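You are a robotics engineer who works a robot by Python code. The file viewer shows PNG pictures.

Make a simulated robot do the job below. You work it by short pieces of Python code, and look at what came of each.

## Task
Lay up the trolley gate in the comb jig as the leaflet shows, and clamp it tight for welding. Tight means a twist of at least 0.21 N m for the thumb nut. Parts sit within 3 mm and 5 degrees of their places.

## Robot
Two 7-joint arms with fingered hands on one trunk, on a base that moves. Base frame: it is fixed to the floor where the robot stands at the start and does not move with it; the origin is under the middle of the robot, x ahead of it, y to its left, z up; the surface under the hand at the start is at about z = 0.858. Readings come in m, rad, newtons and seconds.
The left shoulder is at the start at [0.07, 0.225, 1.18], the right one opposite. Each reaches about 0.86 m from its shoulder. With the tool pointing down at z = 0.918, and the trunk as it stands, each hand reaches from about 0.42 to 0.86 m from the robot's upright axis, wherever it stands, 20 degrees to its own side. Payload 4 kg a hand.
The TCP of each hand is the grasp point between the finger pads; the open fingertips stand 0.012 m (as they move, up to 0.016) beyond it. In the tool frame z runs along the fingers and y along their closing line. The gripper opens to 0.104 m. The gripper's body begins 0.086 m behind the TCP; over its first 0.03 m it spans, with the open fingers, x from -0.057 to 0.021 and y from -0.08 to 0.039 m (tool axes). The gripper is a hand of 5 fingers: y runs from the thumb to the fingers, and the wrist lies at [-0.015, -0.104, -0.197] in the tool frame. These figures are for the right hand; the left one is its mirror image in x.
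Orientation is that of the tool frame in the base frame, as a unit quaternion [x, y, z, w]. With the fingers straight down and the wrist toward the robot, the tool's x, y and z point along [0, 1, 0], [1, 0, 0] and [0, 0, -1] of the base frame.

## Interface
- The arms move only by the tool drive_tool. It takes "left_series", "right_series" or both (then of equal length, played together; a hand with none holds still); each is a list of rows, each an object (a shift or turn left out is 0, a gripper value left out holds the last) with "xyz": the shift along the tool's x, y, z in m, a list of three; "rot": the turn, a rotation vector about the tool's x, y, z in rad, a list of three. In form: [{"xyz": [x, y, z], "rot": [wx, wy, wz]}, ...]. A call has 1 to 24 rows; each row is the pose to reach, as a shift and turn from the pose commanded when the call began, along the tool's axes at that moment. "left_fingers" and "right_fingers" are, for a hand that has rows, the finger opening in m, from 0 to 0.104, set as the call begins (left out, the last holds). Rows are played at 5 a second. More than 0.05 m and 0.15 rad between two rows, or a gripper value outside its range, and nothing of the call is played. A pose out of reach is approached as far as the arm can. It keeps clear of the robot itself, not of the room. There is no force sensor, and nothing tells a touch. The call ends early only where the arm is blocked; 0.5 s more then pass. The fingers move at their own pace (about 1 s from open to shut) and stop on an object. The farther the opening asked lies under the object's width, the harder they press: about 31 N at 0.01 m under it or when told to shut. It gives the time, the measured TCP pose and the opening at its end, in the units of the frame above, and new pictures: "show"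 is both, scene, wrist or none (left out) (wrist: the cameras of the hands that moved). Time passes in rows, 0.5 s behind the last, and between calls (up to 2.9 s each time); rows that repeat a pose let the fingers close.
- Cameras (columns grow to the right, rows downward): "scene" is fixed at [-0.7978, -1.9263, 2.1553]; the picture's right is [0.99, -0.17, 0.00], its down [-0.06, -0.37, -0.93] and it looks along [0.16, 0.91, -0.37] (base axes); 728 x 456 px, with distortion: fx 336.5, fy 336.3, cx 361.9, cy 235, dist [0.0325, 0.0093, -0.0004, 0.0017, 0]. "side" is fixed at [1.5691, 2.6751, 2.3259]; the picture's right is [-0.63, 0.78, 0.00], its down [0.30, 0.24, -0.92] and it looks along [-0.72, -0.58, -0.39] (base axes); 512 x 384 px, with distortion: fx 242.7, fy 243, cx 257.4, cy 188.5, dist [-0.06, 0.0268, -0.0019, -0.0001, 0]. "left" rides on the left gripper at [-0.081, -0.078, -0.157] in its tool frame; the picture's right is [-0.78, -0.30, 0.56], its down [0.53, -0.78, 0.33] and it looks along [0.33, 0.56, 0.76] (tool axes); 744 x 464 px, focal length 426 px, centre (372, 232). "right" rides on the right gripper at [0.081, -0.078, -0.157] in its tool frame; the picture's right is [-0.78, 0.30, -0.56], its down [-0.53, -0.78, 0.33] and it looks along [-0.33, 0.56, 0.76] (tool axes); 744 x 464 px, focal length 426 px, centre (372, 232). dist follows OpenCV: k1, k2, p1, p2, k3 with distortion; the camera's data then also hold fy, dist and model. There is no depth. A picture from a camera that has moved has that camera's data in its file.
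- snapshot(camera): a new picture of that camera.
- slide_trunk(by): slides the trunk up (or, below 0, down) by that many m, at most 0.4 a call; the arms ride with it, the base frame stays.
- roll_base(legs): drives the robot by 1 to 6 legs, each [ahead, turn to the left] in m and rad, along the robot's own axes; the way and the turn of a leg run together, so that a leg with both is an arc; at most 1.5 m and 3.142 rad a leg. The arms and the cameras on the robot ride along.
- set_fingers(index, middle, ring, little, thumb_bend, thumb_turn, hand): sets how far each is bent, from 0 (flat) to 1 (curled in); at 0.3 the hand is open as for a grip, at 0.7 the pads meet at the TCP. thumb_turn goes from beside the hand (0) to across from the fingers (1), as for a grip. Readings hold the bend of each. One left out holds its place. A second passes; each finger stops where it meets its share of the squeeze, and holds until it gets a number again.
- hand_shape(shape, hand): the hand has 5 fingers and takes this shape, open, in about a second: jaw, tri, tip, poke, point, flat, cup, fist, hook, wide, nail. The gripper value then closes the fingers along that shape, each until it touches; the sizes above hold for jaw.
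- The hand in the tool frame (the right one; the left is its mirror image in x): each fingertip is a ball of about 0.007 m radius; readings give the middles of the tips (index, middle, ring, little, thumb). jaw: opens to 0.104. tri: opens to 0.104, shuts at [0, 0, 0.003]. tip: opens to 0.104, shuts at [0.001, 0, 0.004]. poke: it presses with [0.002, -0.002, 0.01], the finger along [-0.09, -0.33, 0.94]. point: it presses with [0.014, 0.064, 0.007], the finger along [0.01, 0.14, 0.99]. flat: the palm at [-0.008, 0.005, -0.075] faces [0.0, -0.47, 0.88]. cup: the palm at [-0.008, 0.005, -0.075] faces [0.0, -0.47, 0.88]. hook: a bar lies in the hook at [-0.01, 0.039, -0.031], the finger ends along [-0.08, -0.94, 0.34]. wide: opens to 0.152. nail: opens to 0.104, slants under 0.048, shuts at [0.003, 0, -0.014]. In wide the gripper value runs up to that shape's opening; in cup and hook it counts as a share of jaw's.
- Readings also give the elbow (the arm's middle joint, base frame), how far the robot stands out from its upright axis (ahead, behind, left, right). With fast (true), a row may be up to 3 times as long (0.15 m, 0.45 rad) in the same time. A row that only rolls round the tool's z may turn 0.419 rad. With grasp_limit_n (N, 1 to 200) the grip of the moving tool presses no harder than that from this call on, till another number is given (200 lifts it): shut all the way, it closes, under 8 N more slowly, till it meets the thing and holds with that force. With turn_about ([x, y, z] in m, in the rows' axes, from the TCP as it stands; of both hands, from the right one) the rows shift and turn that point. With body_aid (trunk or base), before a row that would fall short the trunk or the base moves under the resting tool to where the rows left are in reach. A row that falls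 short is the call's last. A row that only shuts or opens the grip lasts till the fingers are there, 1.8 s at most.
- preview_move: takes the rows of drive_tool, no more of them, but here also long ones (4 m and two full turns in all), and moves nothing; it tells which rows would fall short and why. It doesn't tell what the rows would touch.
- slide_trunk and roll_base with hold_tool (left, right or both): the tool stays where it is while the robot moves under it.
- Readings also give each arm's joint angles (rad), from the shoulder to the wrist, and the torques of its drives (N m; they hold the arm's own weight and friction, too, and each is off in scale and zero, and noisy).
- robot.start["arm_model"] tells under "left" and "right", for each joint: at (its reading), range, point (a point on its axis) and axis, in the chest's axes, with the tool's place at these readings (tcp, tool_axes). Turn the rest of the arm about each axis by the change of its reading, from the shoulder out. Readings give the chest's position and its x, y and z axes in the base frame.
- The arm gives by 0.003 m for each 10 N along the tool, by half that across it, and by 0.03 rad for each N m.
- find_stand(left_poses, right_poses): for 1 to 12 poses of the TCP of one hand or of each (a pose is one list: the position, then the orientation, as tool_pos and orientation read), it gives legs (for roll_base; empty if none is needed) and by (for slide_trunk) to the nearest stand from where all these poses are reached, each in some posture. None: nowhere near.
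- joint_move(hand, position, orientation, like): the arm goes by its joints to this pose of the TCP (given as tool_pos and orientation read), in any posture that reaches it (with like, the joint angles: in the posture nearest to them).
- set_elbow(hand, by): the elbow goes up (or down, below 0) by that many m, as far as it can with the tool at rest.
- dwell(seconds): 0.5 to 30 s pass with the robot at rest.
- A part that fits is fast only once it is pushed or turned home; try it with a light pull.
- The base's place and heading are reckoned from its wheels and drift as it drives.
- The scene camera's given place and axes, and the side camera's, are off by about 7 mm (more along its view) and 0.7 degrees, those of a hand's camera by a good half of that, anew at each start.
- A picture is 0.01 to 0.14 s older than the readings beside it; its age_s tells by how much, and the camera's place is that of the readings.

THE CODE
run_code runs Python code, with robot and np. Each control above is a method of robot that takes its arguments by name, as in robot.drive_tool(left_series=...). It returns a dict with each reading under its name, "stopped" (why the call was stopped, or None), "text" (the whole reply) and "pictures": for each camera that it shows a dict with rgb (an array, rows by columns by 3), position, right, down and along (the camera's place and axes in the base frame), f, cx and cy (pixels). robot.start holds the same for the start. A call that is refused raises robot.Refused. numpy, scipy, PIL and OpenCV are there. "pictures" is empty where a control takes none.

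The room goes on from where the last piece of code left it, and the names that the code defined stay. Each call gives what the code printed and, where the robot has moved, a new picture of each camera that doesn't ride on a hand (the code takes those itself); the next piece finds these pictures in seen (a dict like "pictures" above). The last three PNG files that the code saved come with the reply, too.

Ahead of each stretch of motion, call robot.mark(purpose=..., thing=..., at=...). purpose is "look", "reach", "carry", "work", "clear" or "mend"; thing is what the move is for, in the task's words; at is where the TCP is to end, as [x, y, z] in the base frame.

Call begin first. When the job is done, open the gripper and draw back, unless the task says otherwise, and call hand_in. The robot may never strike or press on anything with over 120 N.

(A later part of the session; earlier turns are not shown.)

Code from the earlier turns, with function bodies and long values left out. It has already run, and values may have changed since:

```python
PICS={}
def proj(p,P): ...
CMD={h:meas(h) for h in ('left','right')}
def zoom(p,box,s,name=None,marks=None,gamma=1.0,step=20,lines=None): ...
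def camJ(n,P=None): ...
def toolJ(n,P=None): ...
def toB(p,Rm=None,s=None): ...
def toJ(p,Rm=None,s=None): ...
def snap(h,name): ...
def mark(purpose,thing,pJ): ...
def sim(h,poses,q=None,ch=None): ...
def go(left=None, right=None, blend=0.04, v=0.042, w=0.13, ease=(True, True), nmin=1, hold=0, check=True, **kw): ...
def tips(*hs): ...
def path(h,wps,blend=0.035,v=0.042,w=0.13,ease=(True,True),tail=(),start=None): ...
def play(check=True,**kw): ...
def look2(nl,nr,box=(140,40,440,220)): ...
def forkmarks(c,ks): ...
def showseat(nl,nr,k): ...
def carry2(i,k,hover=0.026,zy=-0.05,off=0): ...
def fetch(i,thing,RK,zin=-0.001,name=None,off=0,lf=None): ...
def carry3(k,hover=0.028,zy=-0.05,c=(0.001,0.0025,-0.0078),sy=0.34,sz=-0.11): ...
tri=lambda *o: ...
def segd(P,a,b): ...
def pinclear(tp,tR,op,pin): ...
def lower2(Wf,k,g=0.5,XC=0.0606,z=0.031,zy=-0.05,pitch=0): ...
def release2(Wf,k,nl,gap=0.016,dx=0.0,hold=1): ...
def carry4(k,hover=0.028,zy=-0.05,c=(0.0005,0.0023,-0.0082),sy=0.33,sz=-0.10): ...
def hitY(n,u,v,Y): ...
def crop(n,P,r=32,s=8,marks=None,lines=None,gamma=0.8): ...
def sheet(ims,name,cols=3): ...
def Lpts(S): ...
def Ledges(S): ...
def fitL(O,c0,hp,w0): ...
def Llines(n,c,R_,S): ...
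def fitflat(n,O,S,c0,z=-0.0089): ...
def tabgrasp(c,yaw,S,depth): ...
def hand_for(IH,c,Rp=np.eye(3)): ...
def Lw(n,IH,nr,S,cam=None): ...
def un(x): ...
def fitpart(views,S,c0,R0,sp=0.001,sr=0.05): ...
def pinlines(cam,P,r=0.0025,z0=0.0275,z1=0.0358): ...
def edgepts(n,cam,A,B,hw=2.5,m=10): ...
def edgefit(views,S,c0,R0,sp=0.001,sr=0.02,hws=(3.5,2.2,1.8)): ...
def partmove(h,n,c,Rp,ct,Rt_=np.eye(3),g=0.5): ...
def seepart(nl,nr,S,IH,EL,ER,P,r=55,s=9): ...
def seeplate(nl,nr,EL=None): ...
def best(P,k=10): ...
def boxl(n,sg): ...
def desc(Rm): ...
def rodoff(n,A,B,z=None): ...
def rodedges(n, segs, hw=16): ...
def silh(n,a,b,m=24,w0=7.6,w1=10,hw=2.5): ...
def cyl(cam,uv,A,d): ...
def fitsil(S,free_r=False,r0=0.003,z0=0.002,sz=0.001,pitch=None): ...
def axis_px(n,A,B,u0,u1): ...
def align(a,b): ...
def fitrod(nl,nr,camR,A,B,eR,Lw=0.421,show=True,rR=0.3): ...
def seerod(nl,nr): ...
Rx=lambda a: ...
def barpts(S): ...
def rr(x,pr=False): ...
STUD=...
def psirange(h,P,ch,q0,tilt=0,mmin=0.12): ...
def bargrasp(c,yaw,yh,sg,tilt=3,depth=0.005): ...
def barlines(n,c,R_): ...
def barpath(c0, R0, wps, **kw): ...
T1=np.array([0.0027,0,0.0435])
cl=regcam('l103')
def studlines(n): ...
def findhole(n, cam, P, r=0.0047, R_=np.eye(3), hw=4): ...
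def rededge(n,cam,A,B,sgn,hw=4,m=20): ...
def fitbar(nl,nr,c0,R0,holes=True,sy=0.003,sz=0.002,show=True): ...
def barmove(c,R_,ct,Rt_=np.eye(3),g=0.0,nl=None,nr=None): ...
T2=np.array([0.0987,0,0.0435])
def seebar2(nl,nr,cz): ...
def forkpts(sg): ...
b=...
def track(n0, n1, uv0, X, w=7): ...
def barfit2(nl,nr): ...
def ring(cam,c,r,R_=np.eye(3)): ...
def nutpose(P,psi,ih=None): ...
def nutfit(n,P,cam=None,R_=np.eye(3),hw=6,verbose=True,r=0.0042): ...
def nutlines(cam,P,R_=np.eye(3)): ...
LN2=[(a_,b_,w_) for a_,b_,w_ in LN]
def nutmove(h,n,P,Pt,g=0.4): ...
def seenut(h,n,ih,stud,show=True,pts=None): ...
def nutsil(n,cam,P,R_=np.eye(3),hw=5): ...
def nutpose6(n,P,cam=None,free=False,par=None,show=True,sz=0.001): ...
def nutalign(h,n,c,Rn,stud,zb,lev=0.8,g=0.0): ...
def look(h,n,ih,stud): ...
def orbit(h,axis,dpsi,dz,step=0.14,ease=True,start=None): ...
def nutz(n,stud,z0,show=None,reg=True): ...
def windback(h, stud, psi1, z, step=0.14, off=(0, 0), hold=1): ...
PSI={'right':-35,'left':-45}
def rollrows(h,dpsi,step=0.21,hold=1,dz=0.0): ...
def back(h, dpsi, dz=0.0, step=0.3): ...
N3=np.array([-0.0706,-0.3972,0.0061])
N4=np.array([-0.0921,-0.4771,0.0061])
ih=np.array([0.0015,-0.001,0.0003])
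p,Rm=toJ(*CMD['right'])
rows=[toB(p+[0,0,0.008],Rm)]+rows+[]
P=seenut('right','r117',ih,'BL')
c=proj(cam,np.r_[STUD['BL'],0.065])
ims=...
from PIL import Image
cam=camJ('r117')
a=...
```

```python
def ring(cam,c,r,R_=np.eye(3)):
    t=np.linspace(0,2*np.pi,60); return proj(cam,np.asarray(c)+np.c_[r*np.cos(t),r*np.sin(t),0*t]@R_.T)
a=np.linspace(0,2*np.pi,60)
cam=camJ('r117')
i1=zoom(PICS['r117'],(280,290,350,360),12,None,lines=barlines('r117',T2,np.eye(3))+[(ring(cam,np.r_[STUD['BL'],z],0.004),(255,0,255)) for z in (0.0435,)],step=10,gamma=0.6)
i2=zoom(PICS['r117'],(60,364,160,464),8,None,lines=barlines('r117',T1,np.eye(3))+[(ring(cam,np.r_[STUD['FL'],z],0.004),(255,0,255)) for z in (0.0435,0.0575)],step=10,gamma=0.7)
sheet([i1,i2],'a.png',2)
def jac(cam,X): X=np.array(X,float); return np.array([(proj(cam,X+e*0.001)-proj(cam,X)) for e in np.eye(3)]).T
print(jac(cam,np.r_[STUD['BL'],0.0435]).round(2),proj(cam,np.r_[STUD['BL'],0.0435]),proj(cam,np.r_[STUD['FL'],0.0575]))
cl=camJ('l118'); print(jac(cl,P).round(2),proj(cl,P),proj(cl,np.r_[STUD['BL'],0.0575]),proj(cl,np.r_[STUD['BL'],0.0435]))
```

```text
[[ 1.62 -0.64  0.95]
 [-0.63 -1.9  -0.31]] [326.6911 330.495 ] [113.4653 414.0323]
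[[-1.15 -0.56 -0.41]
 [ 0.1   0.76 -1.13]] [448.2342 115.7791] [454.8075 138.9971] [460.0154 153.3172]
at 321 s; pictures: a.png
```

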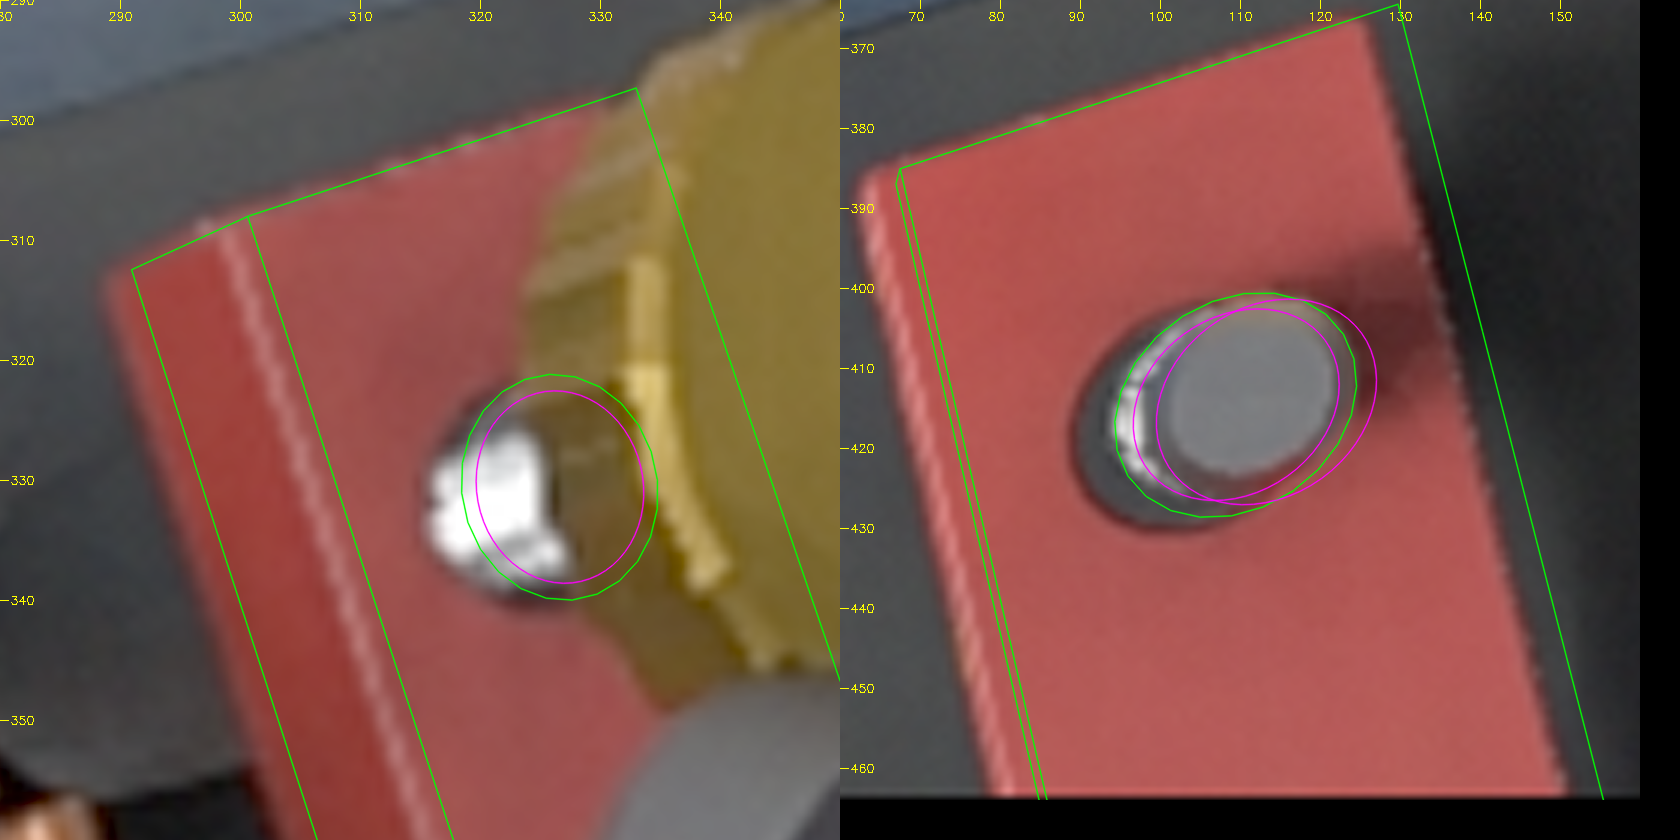

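```python
def holecent(n,uv0,r=8):
    im=PICS[n]['rgb'].astype(float); u0,v0=np.round(uv0).astype(int); W=im[v0-r:v0+r+1,u0-r-2:u0+r+3]; g_=W[...,0]+W[...,1]
    bg=np.percentile(g_,70); lo=g_.min(); w=np.clip((0.75*bg+0.25*lo-g_)/(0.5*(bg-lo)),0,1)
    from scipy import ndimage as ndi
    L,k=ndi.label(w>0.05); i=np.unravel_index(np.argmin(g_+3*np.hypot(*np.mgrid[-r:r+1,-r-2:r+3])),g_.shape); w=w*(L==L[i]); c=ndi.center_of_mass(w)
    return np.array([u0-r-2+c[1],v0-r+c[0]])
print(holecent('l118',(446,114.5)))
Pe=P+np.array([0.0006,0,0.0018])
p,Rm=toJ(*CMD['right']); d=np.r_[STUD['BL'],0.0738]-Pe; print(d)
r=go(right=[(p+d,Rm)],v=0.004,nmin=2)
ih=np.array([0.0017,-0.0013,0.0003])
P=seenut('right','r118',ih,'BL',show=False); snap('left','l119')
def twoview(nr,nl,stud,P,cl):
    cam=camJ(nr); T=T1 if stud[0]=='F' else T2; c=proj(cl,np.r_[STUD[stud],0.062]).round().astype(int)
    i1=zoom(PICS[nr],(290,280,390,380),8,None,lines=barlines(nr,T,np.eye(3))+[(ring(cam,np.r_[STUD[stud],0.0435],0.004),(255,0,255))]+nutlines(cam,P)[:1],step=10,gamma=0.6)
    i2=zoom(PICS[nl],(c[0]-33,c[1]-33,c[0]+33,c[1]+33),12,None,lines=[(ring(cl,np.r_[STUD[stud],z],0.004),(255,0,255)) for z in (0.0435,)]+nutlines(cl,P)[:1],step=10,gamma=0.7)
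    sheet([i1,i2],'a.png',2); print('left: hole - model',(holecent(nl,proj(cl,P))-proj(cl,P)).round(2))
twoview('r118','l119','BL',P,cl)
```

```text
[446.0521 114.547 ]
[ 0.0007  0.0004 -0.0064]
right t 321.5 pos [0.7932 0.2553 0.9414] err mm [-0.8 -0.1  0.1] rot err [-0.002  0.004 -0.001] gap 0.0207 q [1.295, -0.134, -1.482, 0.906, 1.059, -0.888, 0.367] stopped None
r118 corr [0. 0. 0. 0. 0. 0.] lines [] pts []
r118 nut top [ 98.2 215.1  74.9] r 4.26 n 24 cost 1.7
off stud [-0.5 -0.1  2.4] in hand [ 1.8 -1.7  0.3]
left: hole - model [-1.85  1.09]
at 322 s; pictures: scene, side, a.png
```

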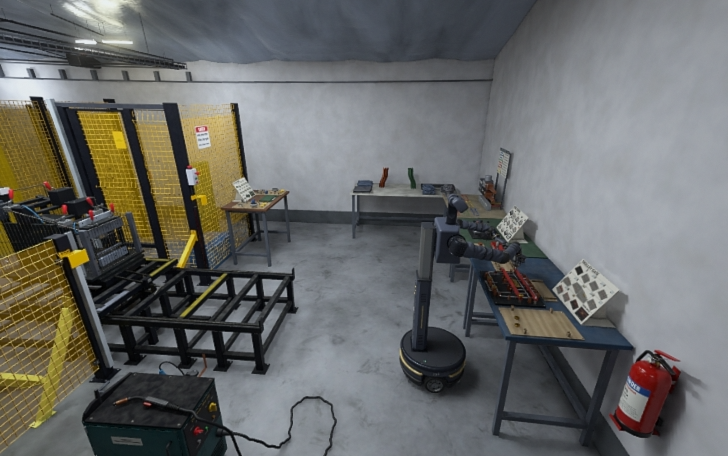

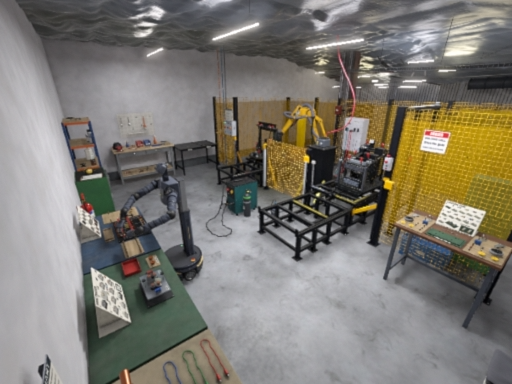

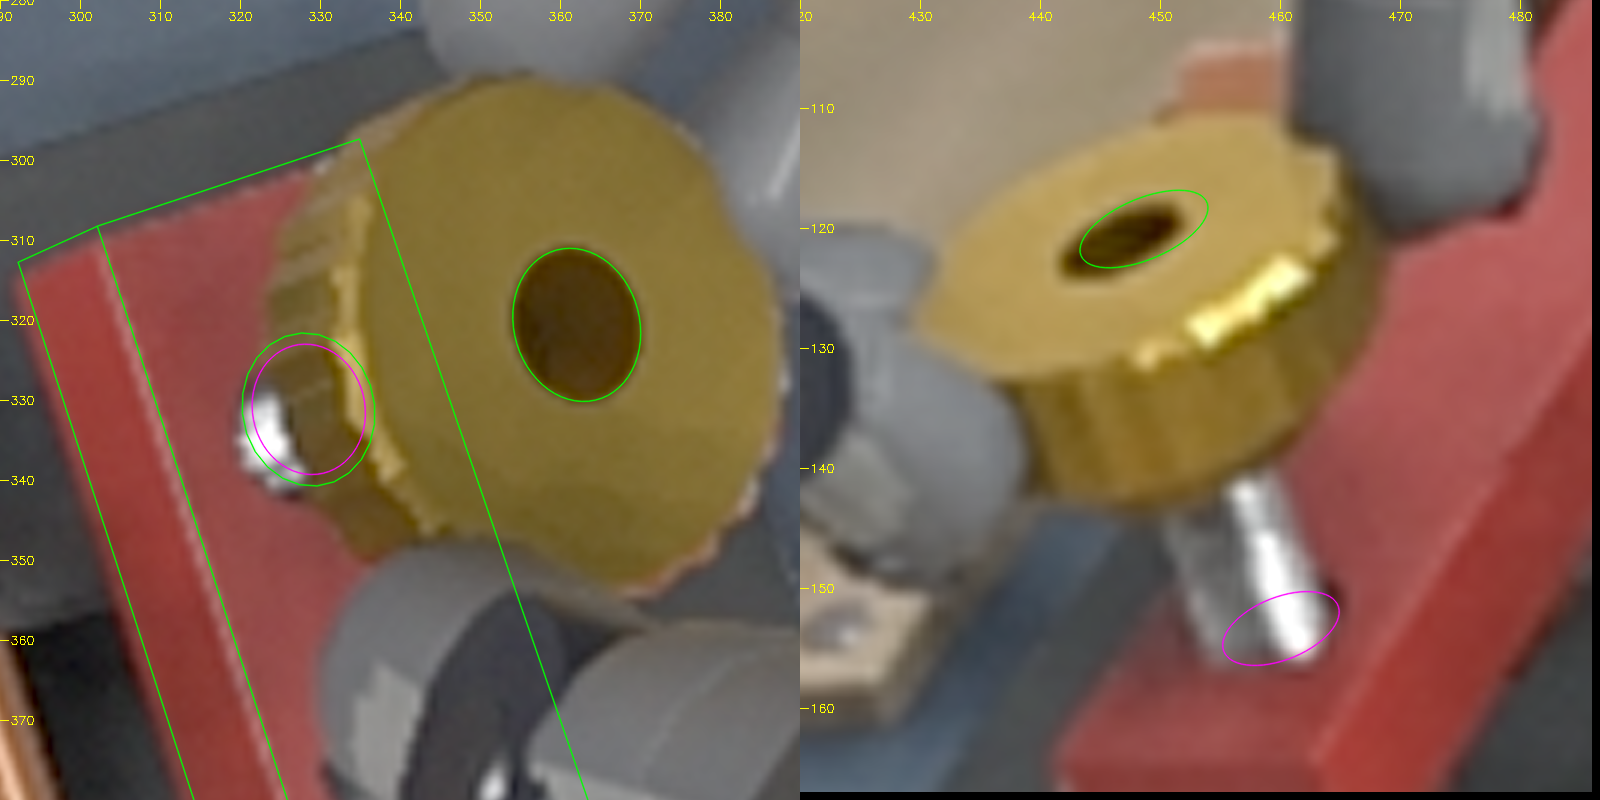

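```python
p,Rm=toJ(*CMD['right'])
r=play(right=[toB(p+[0,-0.0005,-z],Rm) for z in (0.0015,0.004,0.007,0.0098)])
P=seenut('right','r119',ih,'BL',show=False); snap('left','l120'); tips('right')
twoview('r119','l120','BL',P,cl)
```

```text
right t 322.8 pos [0.7937 0.2554 0.9306] err mm [-0.1  0.5 -0.9] rot err [-0.002  0.001 -0.001] gap 0.0211 q [1.278, -0.138, -1.485, 0.895, 1.047, -0.873, 0.363] stopped None
r119 corr [0. 0. 0. 0. 0. 0.] lines [] pts []
r119 nut top [ 99.  215.3  64.1] r 4.26 n 24 cost 1.8
off stud [ 0.3  0.1 -8.4] in hand [ 1.6 -1.5  0.3]
right 0.0211 [[8.8, 16.6, 3.3], [-9.5, 15.2, 4.4], [-1.0, -20.3, 3.4]] [0.62, 0.64, 1.0, 1.0, 0.61, 1.0]
left: hole - model [-0.82  0.38]
at 323 s; pictures: scene, side, a.png
```

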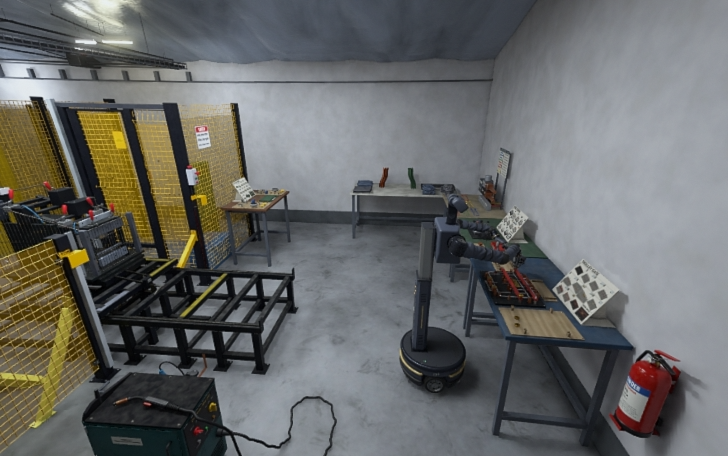

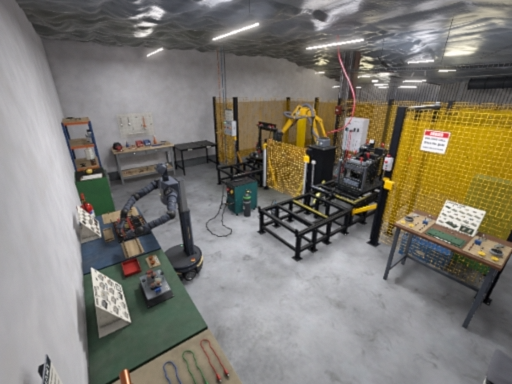

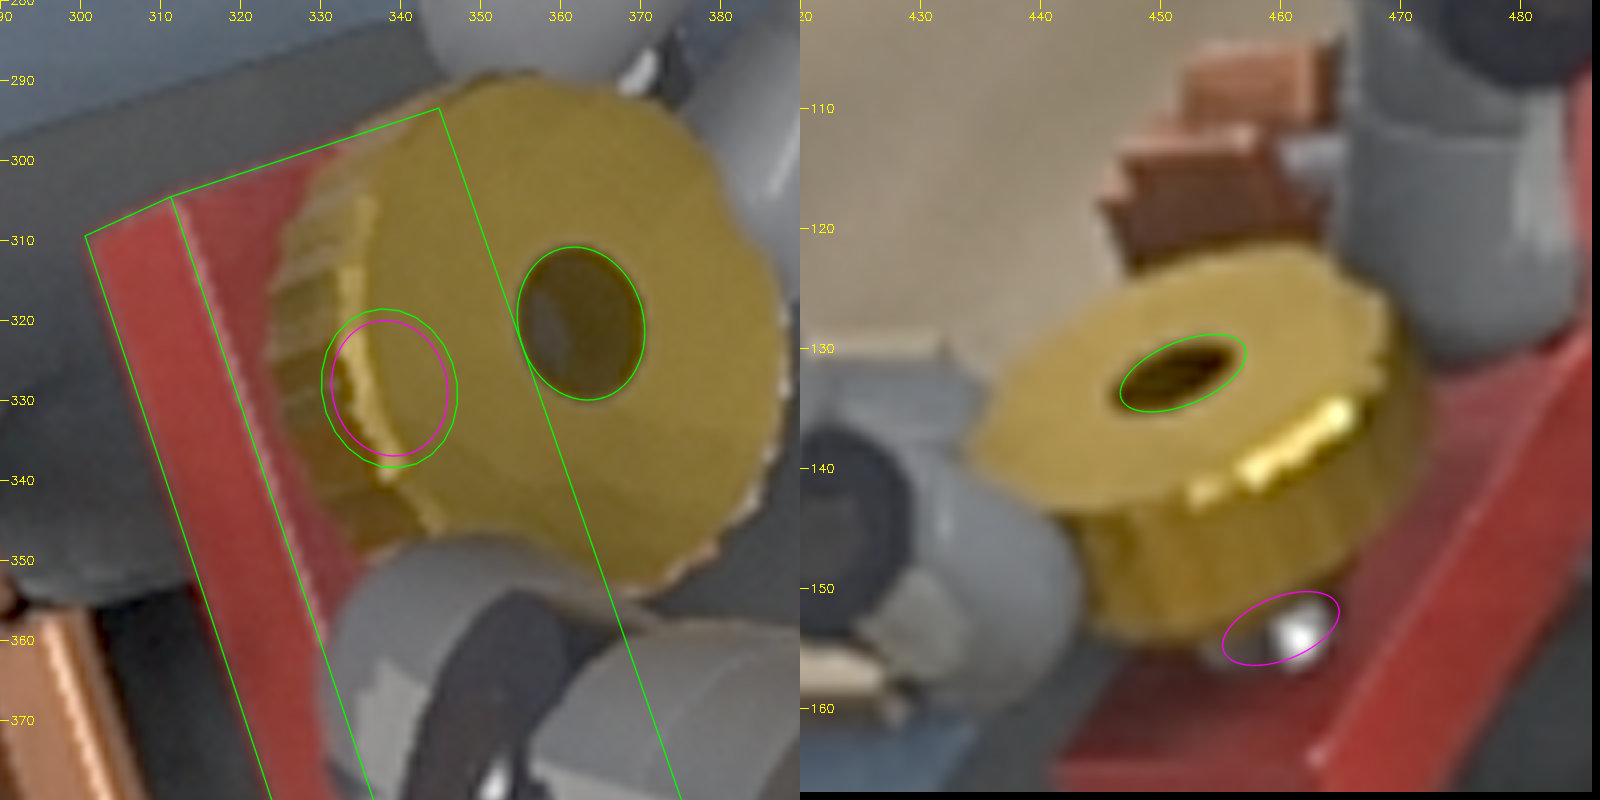

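```python
def fetch(N,name,psi=45):
    g,RG=nutpose(N,psi); p,Rm=toJ(*CMD['right'])
    wps=[(np.r_[p[:2],0.105],Rm),(np.r_[g[:2]+[0,0.05],0.100],RG),(g+[0,0,0.024],RG)]
    rows=[CMD['right'],toB(p+[0,0,0.004],Rm)]+path('right',wps,blend=0.03,v=0.045,w=0.14,start=toB(p+[0,0,0.004],Rm))
    print(len(rows),sim('right',rows)[0].min(),[(toJ(*q)[0]*1000).round(0).tolist() for q in rows[:5]+rows[-5:]])
    mark('reach','thumb nut',g)
    r=play(right=rows,rf=0.042); PSI['right']=psi
    snap('right',name); P=nutfit(name,N); tp,tR=toolJ(name); print(tp,desc(tR))
    cam=camJ(name); zoom(PICS[name],(220,200,470,440),4,'a.png',lines=nutlines(cam,P),step=20,gamma=0.8)
    return P
P=fetch(N3,'r120'); snap('left','l121')
zoom(PICS['l121'],(420,100,500,180),10,'b.png',lines=nutlines(cl,np.r_[STUD['BL'],0.0646]),step=10,gamma=0.7)
```

```text
19 0.27 [[101.0, 215.0, 65.0], [101.0, 215.0, 69.0], [101.0, 214.0, 93.0], [89.0, 175.0, 105.0], [76.0, 133.0, 104.0], [-53.0, -290.0, 101.0], [-65.0, -332.0, 98.0], [-70.0, -366.0, 72.0], [-70.0, -386.0, 43.0], [-70.0, -396.0, 29.0]]
right t 328.0 pos [ 0.4677 -0.2903  0.8948] err mm [-3.1  1.2 -0.3] rot err [ 0.001  0.002 -0.001] gap 0.0428 q [0.972, 1.546, -1.47, 1.752, 2.032, -0.586, -0.929] stopped None
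r120 nut top [ -70.9 -396.1    6.1] r 4.28 n 24 cost 2.4
[-0.0727 -0.396   0.0286] [45.  -0.1  0. ]
at 328 s; pictures: scene, side, a.png, b.png
```

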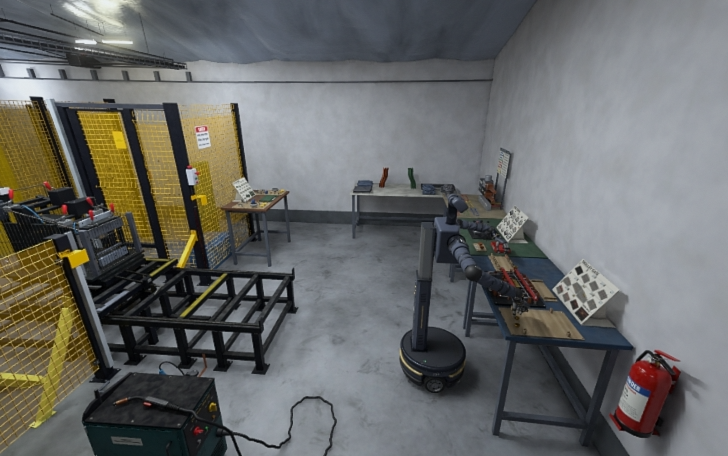

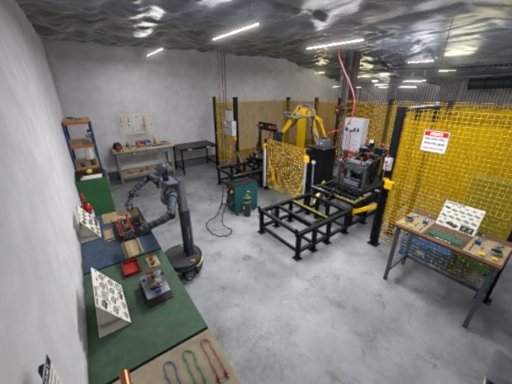

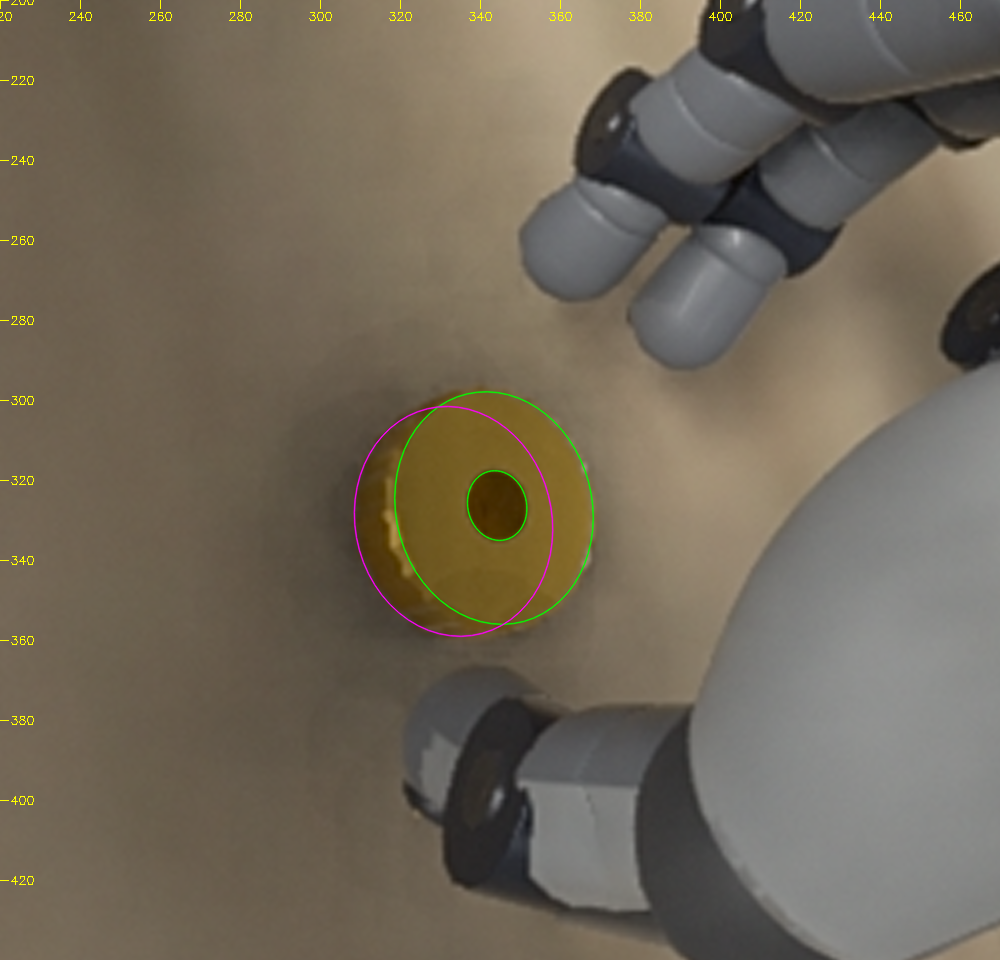

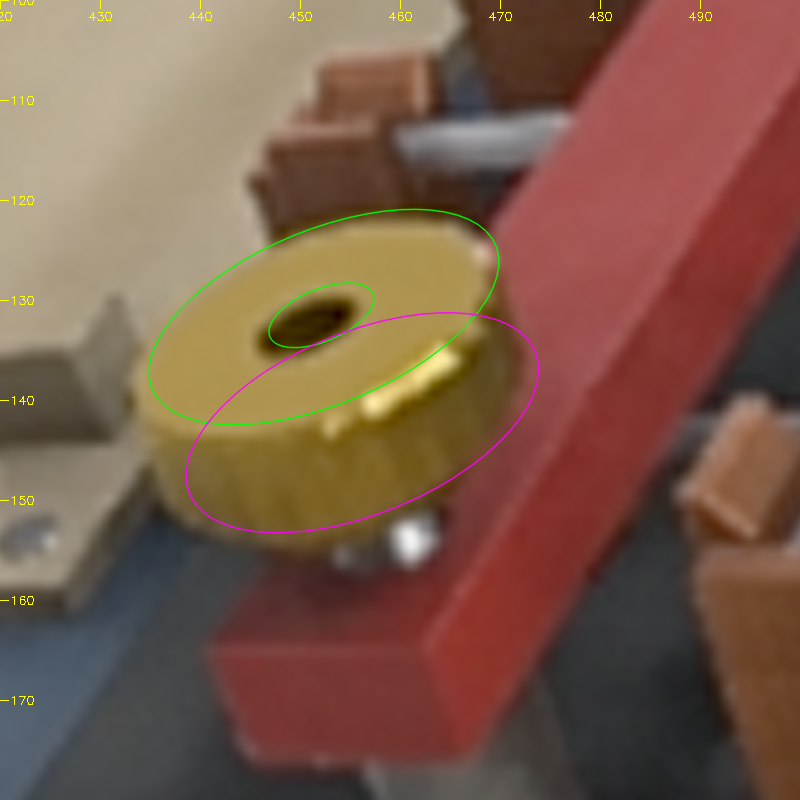

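```python
def picknut(N,prev,name,psi=45,k=0.4):
    tp,tR=toolJ(prev); g,RG=nutpose(N,psi,np.array([0.0005,-0.001,-0.0022]))
    p,Rm=toJ(*CMD['right']); gc=g+(p-tp)*[k,k,0]
    go(right=[(gc,RG)],v=0.012,nmin=3)
    play(right=[CMD['right']],rf=0.0,grasp_limit_n=15)
    snap('right',name); tp,tR=toolJ(name); P=nutfit(name,N); ih=tR.T@(P-tp); print('in hand',(ih*1000).round(1)); tips('right')
    cam=camJ(name); zoom(PICS[name],(270,250,420,400),6,'a.png',lines=nutlines(cam,P),step=10,gamma=0.8); return ih
N3=P; ih=picknut(N3,'r120','r121')
```

```text
right t 329.1 pos [ 0.4721 -0.2913  0.8698] err mm [-0.  -0.  -0.6] rot err [-0.002  0.004 -0.001] gap 0.0428 q [0.934, 1.501, -1.487, 1.7, 2.063, -0.541, -0.983] stopped None
right t 330.2 pos [ 0.472  -0.2911  0.8699] err mm [-0.1  0.2 -0.5] rot err [-0.002  0.004 -0.001] gap 0.0234 q [0.934, 1.501, -1.487, 1.7, 2.063, -0.541, -0.981] stopped None
r121 nut top [ -70.8 -397.2    6.1] r 4.31 n 24 cost 3.7
in hand [ 0.7 -2.2 -2.1]
right 0.0234 [[8.5, 18.7, 3.9], [-7.6, 17.1, 3.8], [0.3, -22.5, 3.6]] [0.61, 0.62, 0.95, 0.96, 0.59, 1.0]
at 330 s; pictures: scene, side, a.png
```

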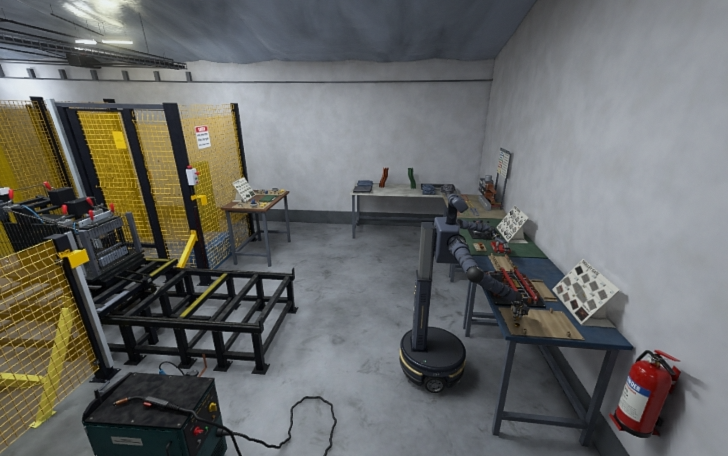

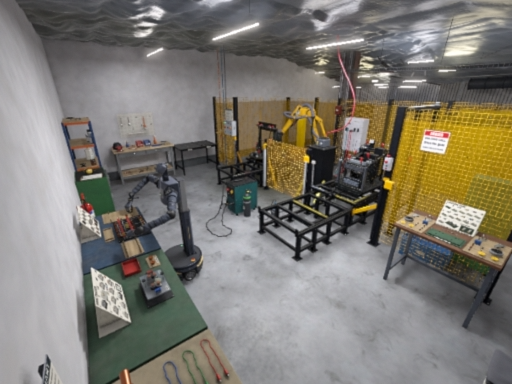

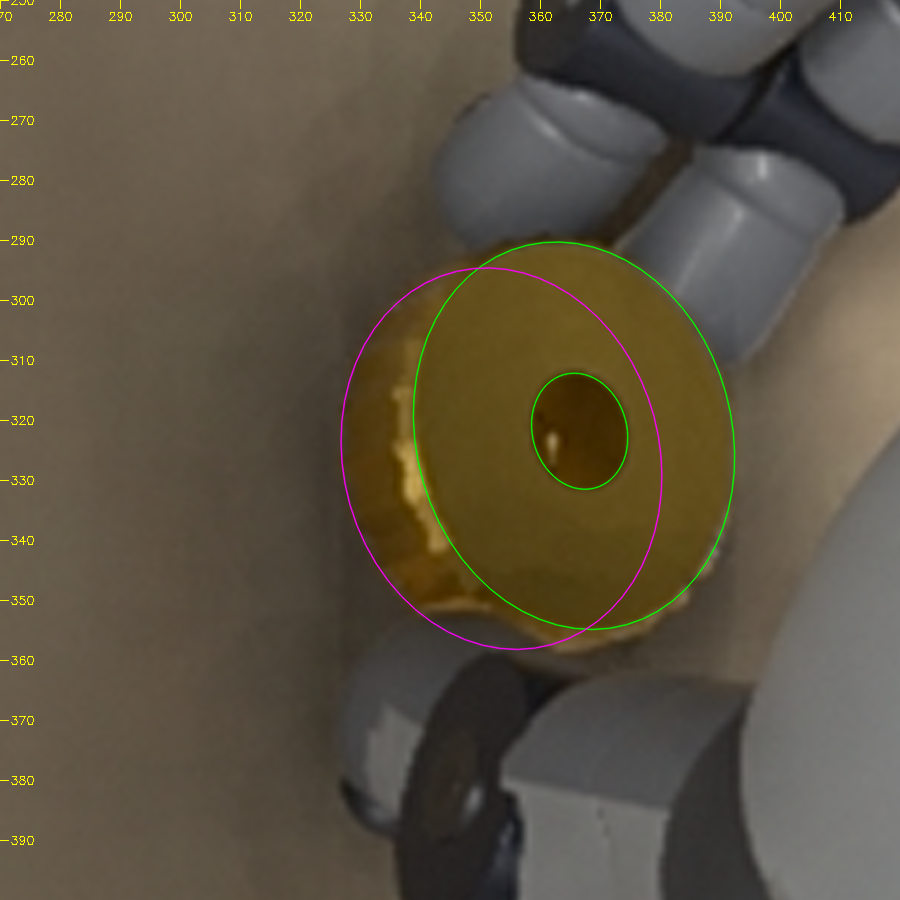

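```python
def carrynut(stud,ih,psi=45,zh=0.078):
    H,RH=nutpose(np.r_[STUD[stud],zh],psi,ih); p,Rm=toJ(*CMD['right']); u=(H-p)[:2]; u=u/np.linalg.norm(u)
    wps=[(np.r_[p[:2]+0.01*u,0.105],Rm),(np.r_[H[:2]-0.04*u,0.102],RH),(H,RH)]
    s0=toB(p+[0,0,0.008],Rm); rows=[s0]+path('right',wps,blend=0.04,v=0.043,w=0.14,start=s0)
    rows=rows[:-1]+[toB((toJ(*rows[-2])[0]*0.3+H*0.7),RH),rows[-1]]
    print(len(rows),sim('right',rows)[0].min(),[(toJ(*q)[0]*1000).round(0).tolist() for q in rows[:5]+rows[-5:]])
    mark('carry','thumb nut',np.r_[STUD[stud],0.063]); play(right=rows); PSI['right']=psi
carrynut('FL',ih)
P=seenut('right','r122',ih,'FL',show=False); snap('left','l122'); tips('right')
twoview('r122','l122','FL',P,cl)
print(jac(camJ('r122'),np.r_[STUD['FL'],0.0435]).round(2)); print(jac(cl,P).round(2))
```

```text
20 0.38 [[-69.0, -396.0, 12.0], [-68.0, -393.0, 35.0], [-68.0, -388.0, 76.0], [-64.0, -361.0, 103.0], [-60.0, -320.0, 105.0], [-5.0, 132.0, 102.0], [-0.0, 173.0, 99.0], [3.0, 202.0, 85.0], [4.0, 212.0, 79.0], [5.0, 216.0, 76.0]]
right t 334.6 pos [0.6996 0.2812 0.9421] err mm [-1.5  0.  -0.3] rot err [-0.002  0.004 -0.001] gap 0.0209 q [1.241, -0.01, -1.51, 1.379, 0.822, -1.063, 0.731] stopped None
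r122 corr [0. 0. 0. 0. 0. 0.] lines [] pts []
r122 nut top [  3.7 216.1  78. ] r 4.21 n 24 cost 4.2
off stud [1.  0.9 5.5] in hand [ 0.5 -0.1 -2.1]
right 0.0209 [[8.5, 18.7, 3.9], [-9.4, 16.5, 4.0], [0.2, -19.0, 3.2]] [0.62, 0.62, 1.0, 1.0, 0.61, 1.0]
left: hole - model [-2.84 -0.12]
[[ 1.63 -0.65  0.97]
 [-0.64 -1.93 -0.31]]
[[-1.75 -0.45 -0.21]
 [ 0.15  0.93 -1.42]]
at 335 s; pictures: scene, side, a.png
```

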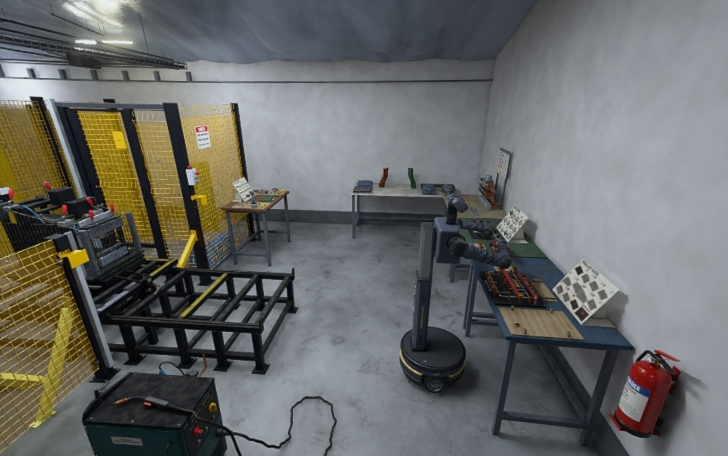

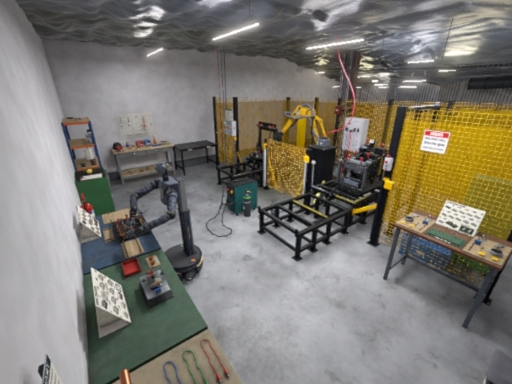

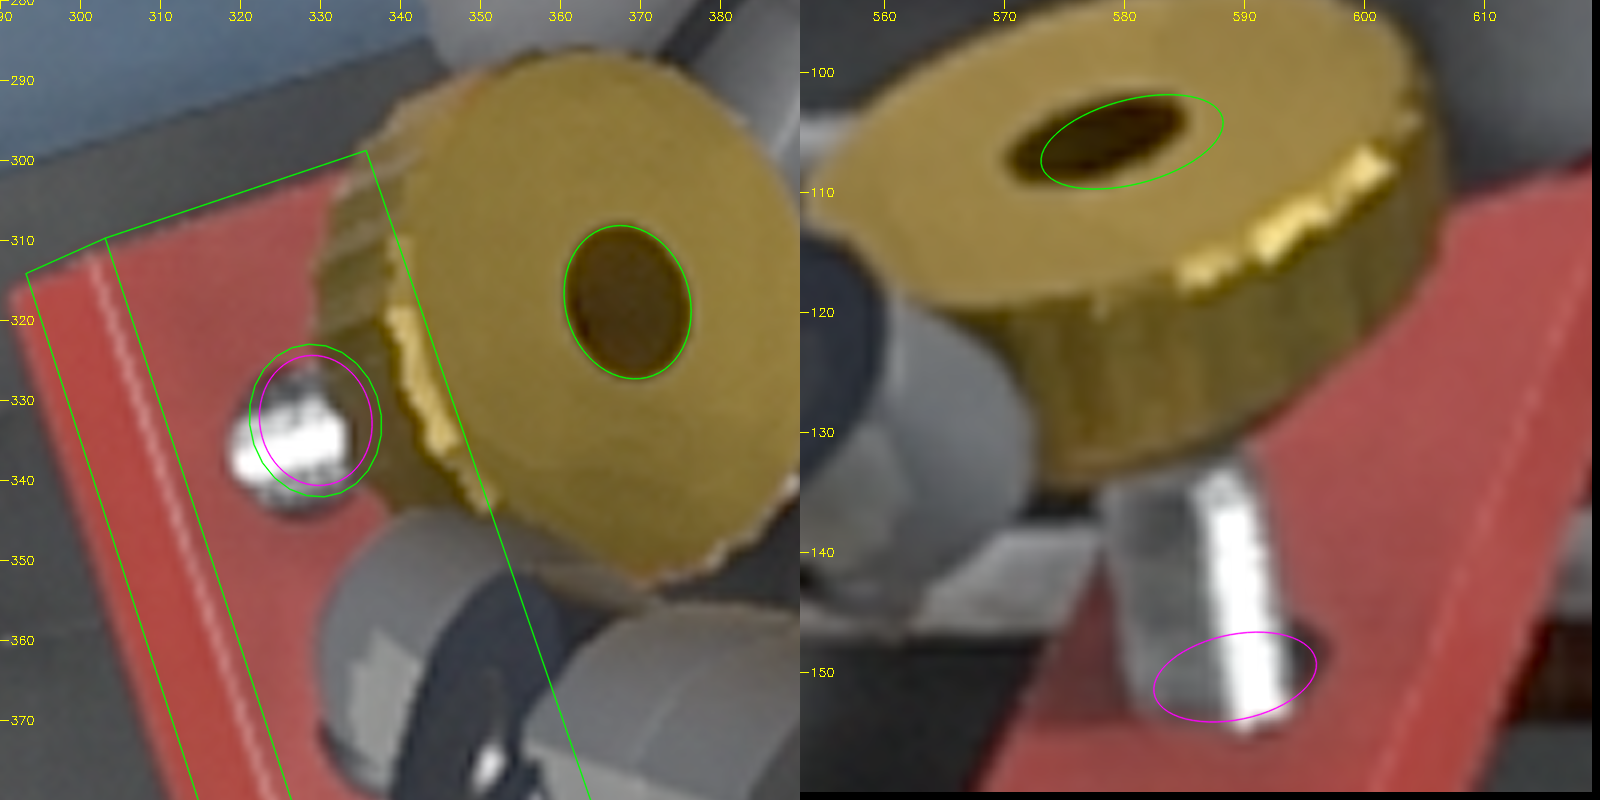

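```python
p,Rm=toJ(*CMD['right']); d=np.array([-0.0015,-0.0016,-0.0048])
r=go(right=[(p+d,Rm)],v=0.004,nmin=2)
ih=np.array([0.0005,-0.0003,-0.0021])
P=seenut('right','r123',ih,'FL',show=False); snap('left','l123')
twoview('r123','l123','FL',P,cl)
```

```text
right t 335.2 pos [0.6993 0.2815 0.9382] err mm [0.  1.5 0.6] rot err [-0.002  0.004 -0.001] gap 0.0205 q [1.234, -0.007, -1.515, 1.382, 0.813, -1.058, 0.737] stopped None
r123 corr [ 0.  -0.1  0.  -0.   0.   0. ] lines [(5, -0.0)] pts []
r123 nut top [  3.7 216.   74.3] r 4.22 n 24 cost 2.8
off stud [1.  0.8 1.8] in hand [ 0.1 -0.1 -2.1]
left: hole - model [-0.57 -0.41]
at 335 s; pictures: scene, side, a.png
```

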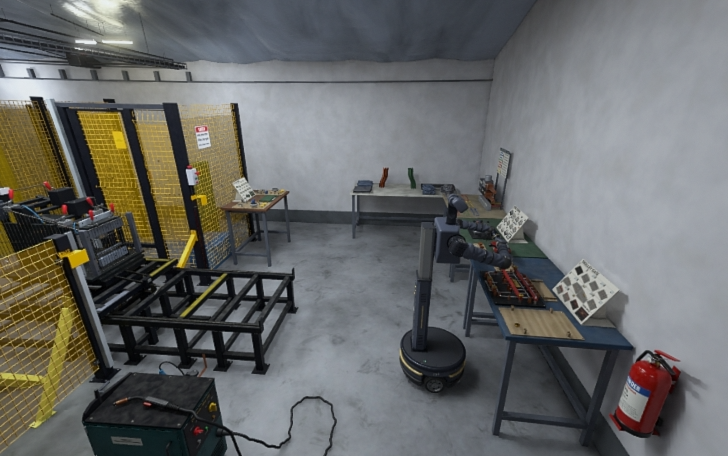

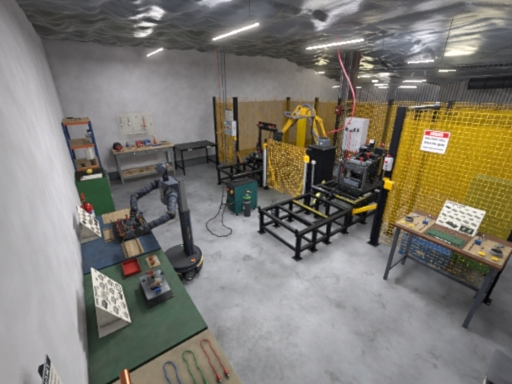

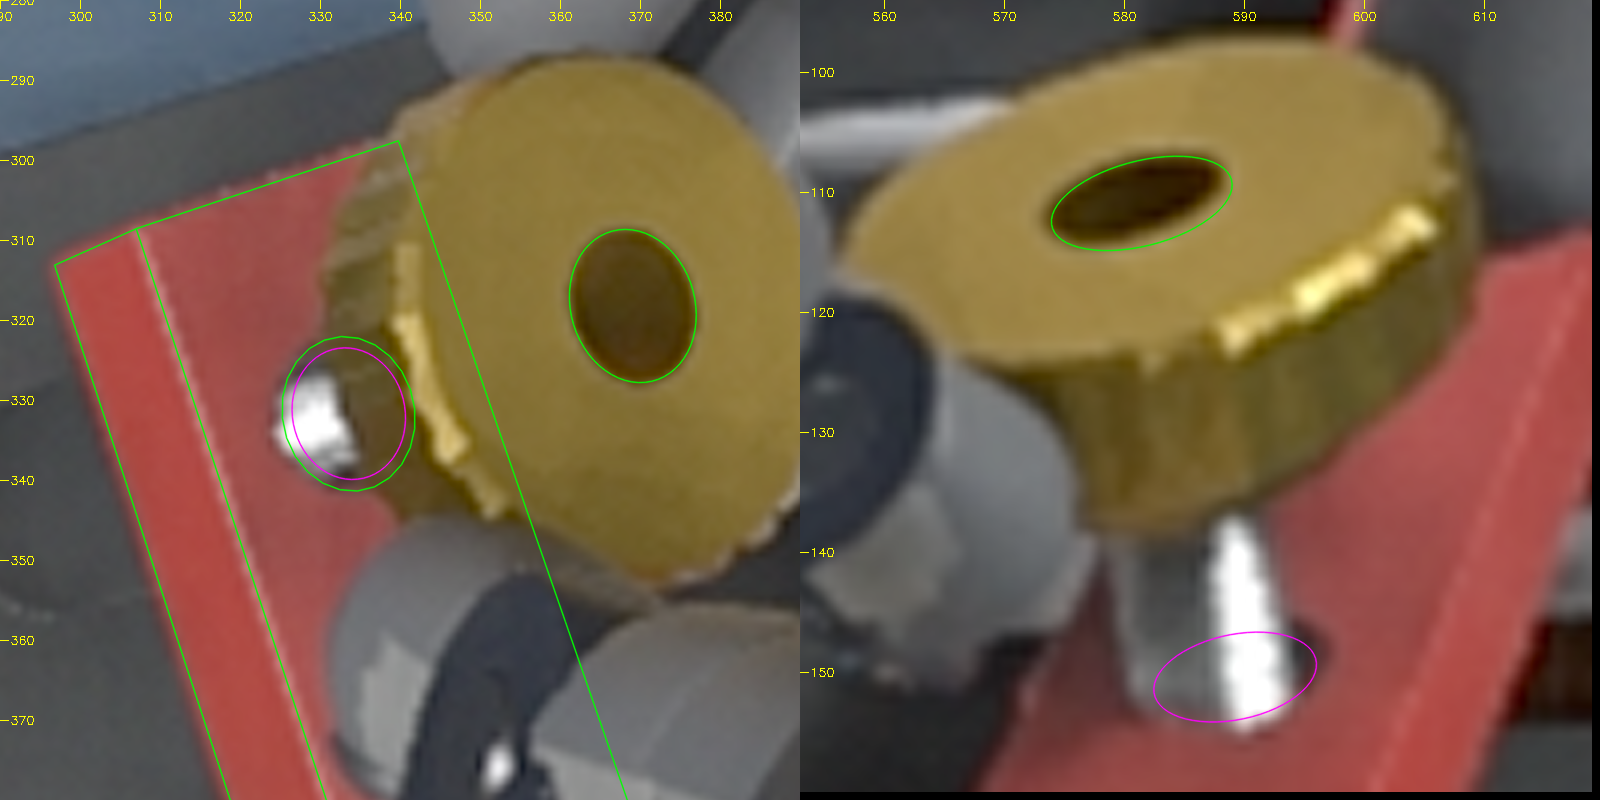

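```python
p,Rm=toJ(*CMD['right'])
r=play(right=[toB(p+[-0.0002,-0.0005,-z],Rm) for z in (0.0015,0.004,0.007,0.0098)])
P=seenut('right','r124',ih,'FL',show=False); snap('left','l124'); tips('right')
twoview('r124','l124','FL',P,cl)
```

```text
right t 336.3 pos [0.6987 0.2804 0.9258] err mm [-0.2  0.8 -2. ] rot err [-0.002  0.004 -0.001] gap 0.0205 q [1.215, -0.009, -1.522, 1.372, 0.796, -1.04, 0.737] stopped None
r124 corr [ 0.   0.7 -0.1  0.1 -0.  -0.1] lines [(5, -0.1)] pts []
r124 nut top [  3.  215.2  62. ] r 4.29 n 24 cost 1.8
off stud [  0.3  -0.  -10.5] in hand [-0.1 -0.4 -2.1]
right 0.0205 [[9.5, 17.5, 3.8], [-10.4, 16.4, 3.4], [-1.2, -18.7, 3.3]] [0.62, 0.63, 1.0, 1.0, 0.62, 1.0]
left: hole - model [-1.8  -2.75]
at 336 s; pictures: scene, side, a.png
```

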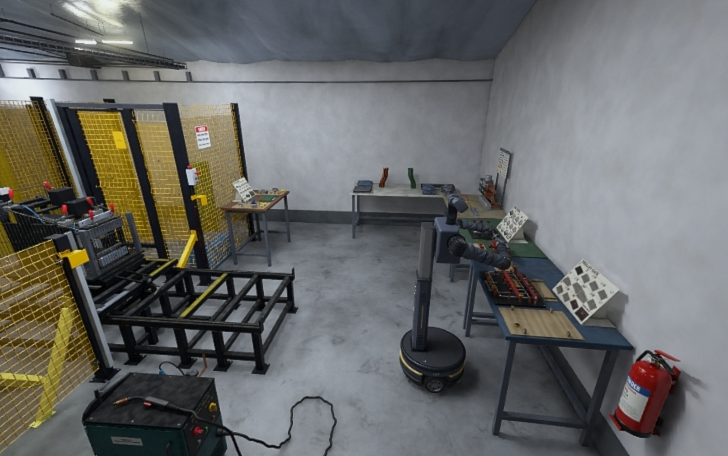

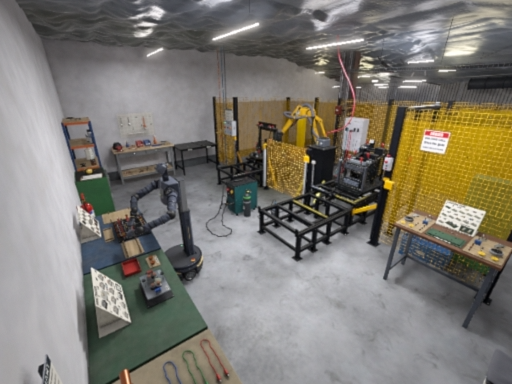

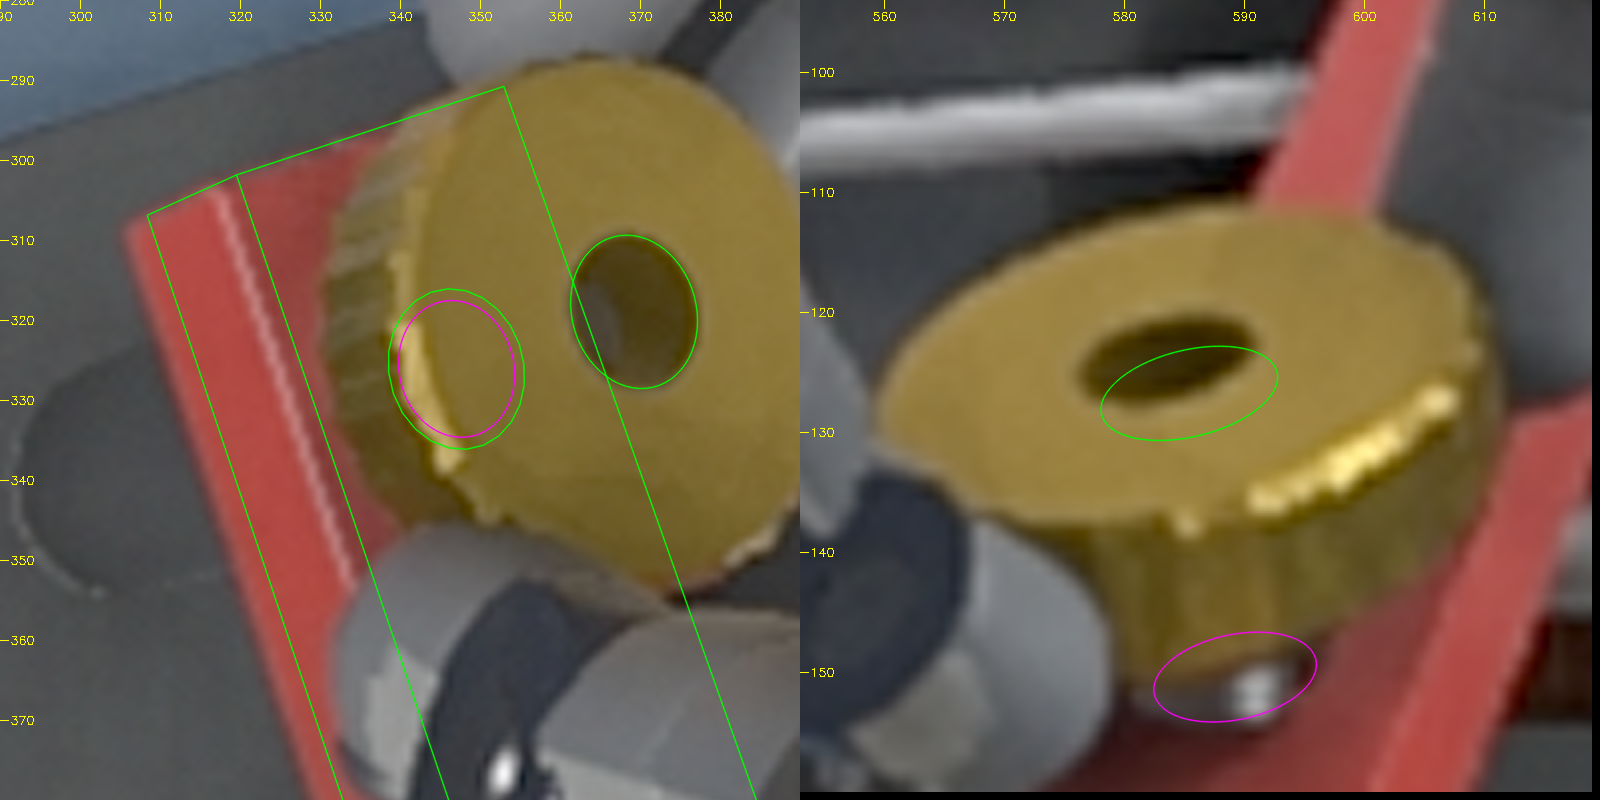

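```python
P=fetch(N4,'r125'); snap('left','l125')
zoom(PICS['l125'],(420,90,630,180),7,'b.png',lines=nutlines(cl,np.r_[STUD['BL'],0.0646])[:1]+nutlines(cl,np.r_[STUD['FL'],0.0646])[:1],step=10,gamma=0.7)
```

```text
21 0.35 [[3.0, 214.0, 61.0], [3.0, 214.0, 65.0], [3.0, 214.0, 89.0], [-2.0, 179.0, 105.0], [-8.0, 136.0, 104.0], [-83.0, -373.0, 100.0], [-89.0, -415.0, 98.0], [-91.0, -447.0, 71.0], [-91.0, -467.0, 43.0], [-91.0, -476.0, 29.0]]
right t 341.8 pos [ 0.4293 -0.3622  0.8961] err mm [-0.1  1.   1. ] rot err [ 0.001  0.002 -0.001] gap 0.0422 q [1.047, 1.609, -1.573, 1.56, 2.33, -0.71, -1.299] stopped None
r125 nut top [ -92.  -476.4    6.1] r 4.24 n 24 cost 2.5
[-0.0909 -0.4764  0.0296] [45.  -0.1  0. ]
at 342 s; pictures: scene, side, a.png, b.png
```

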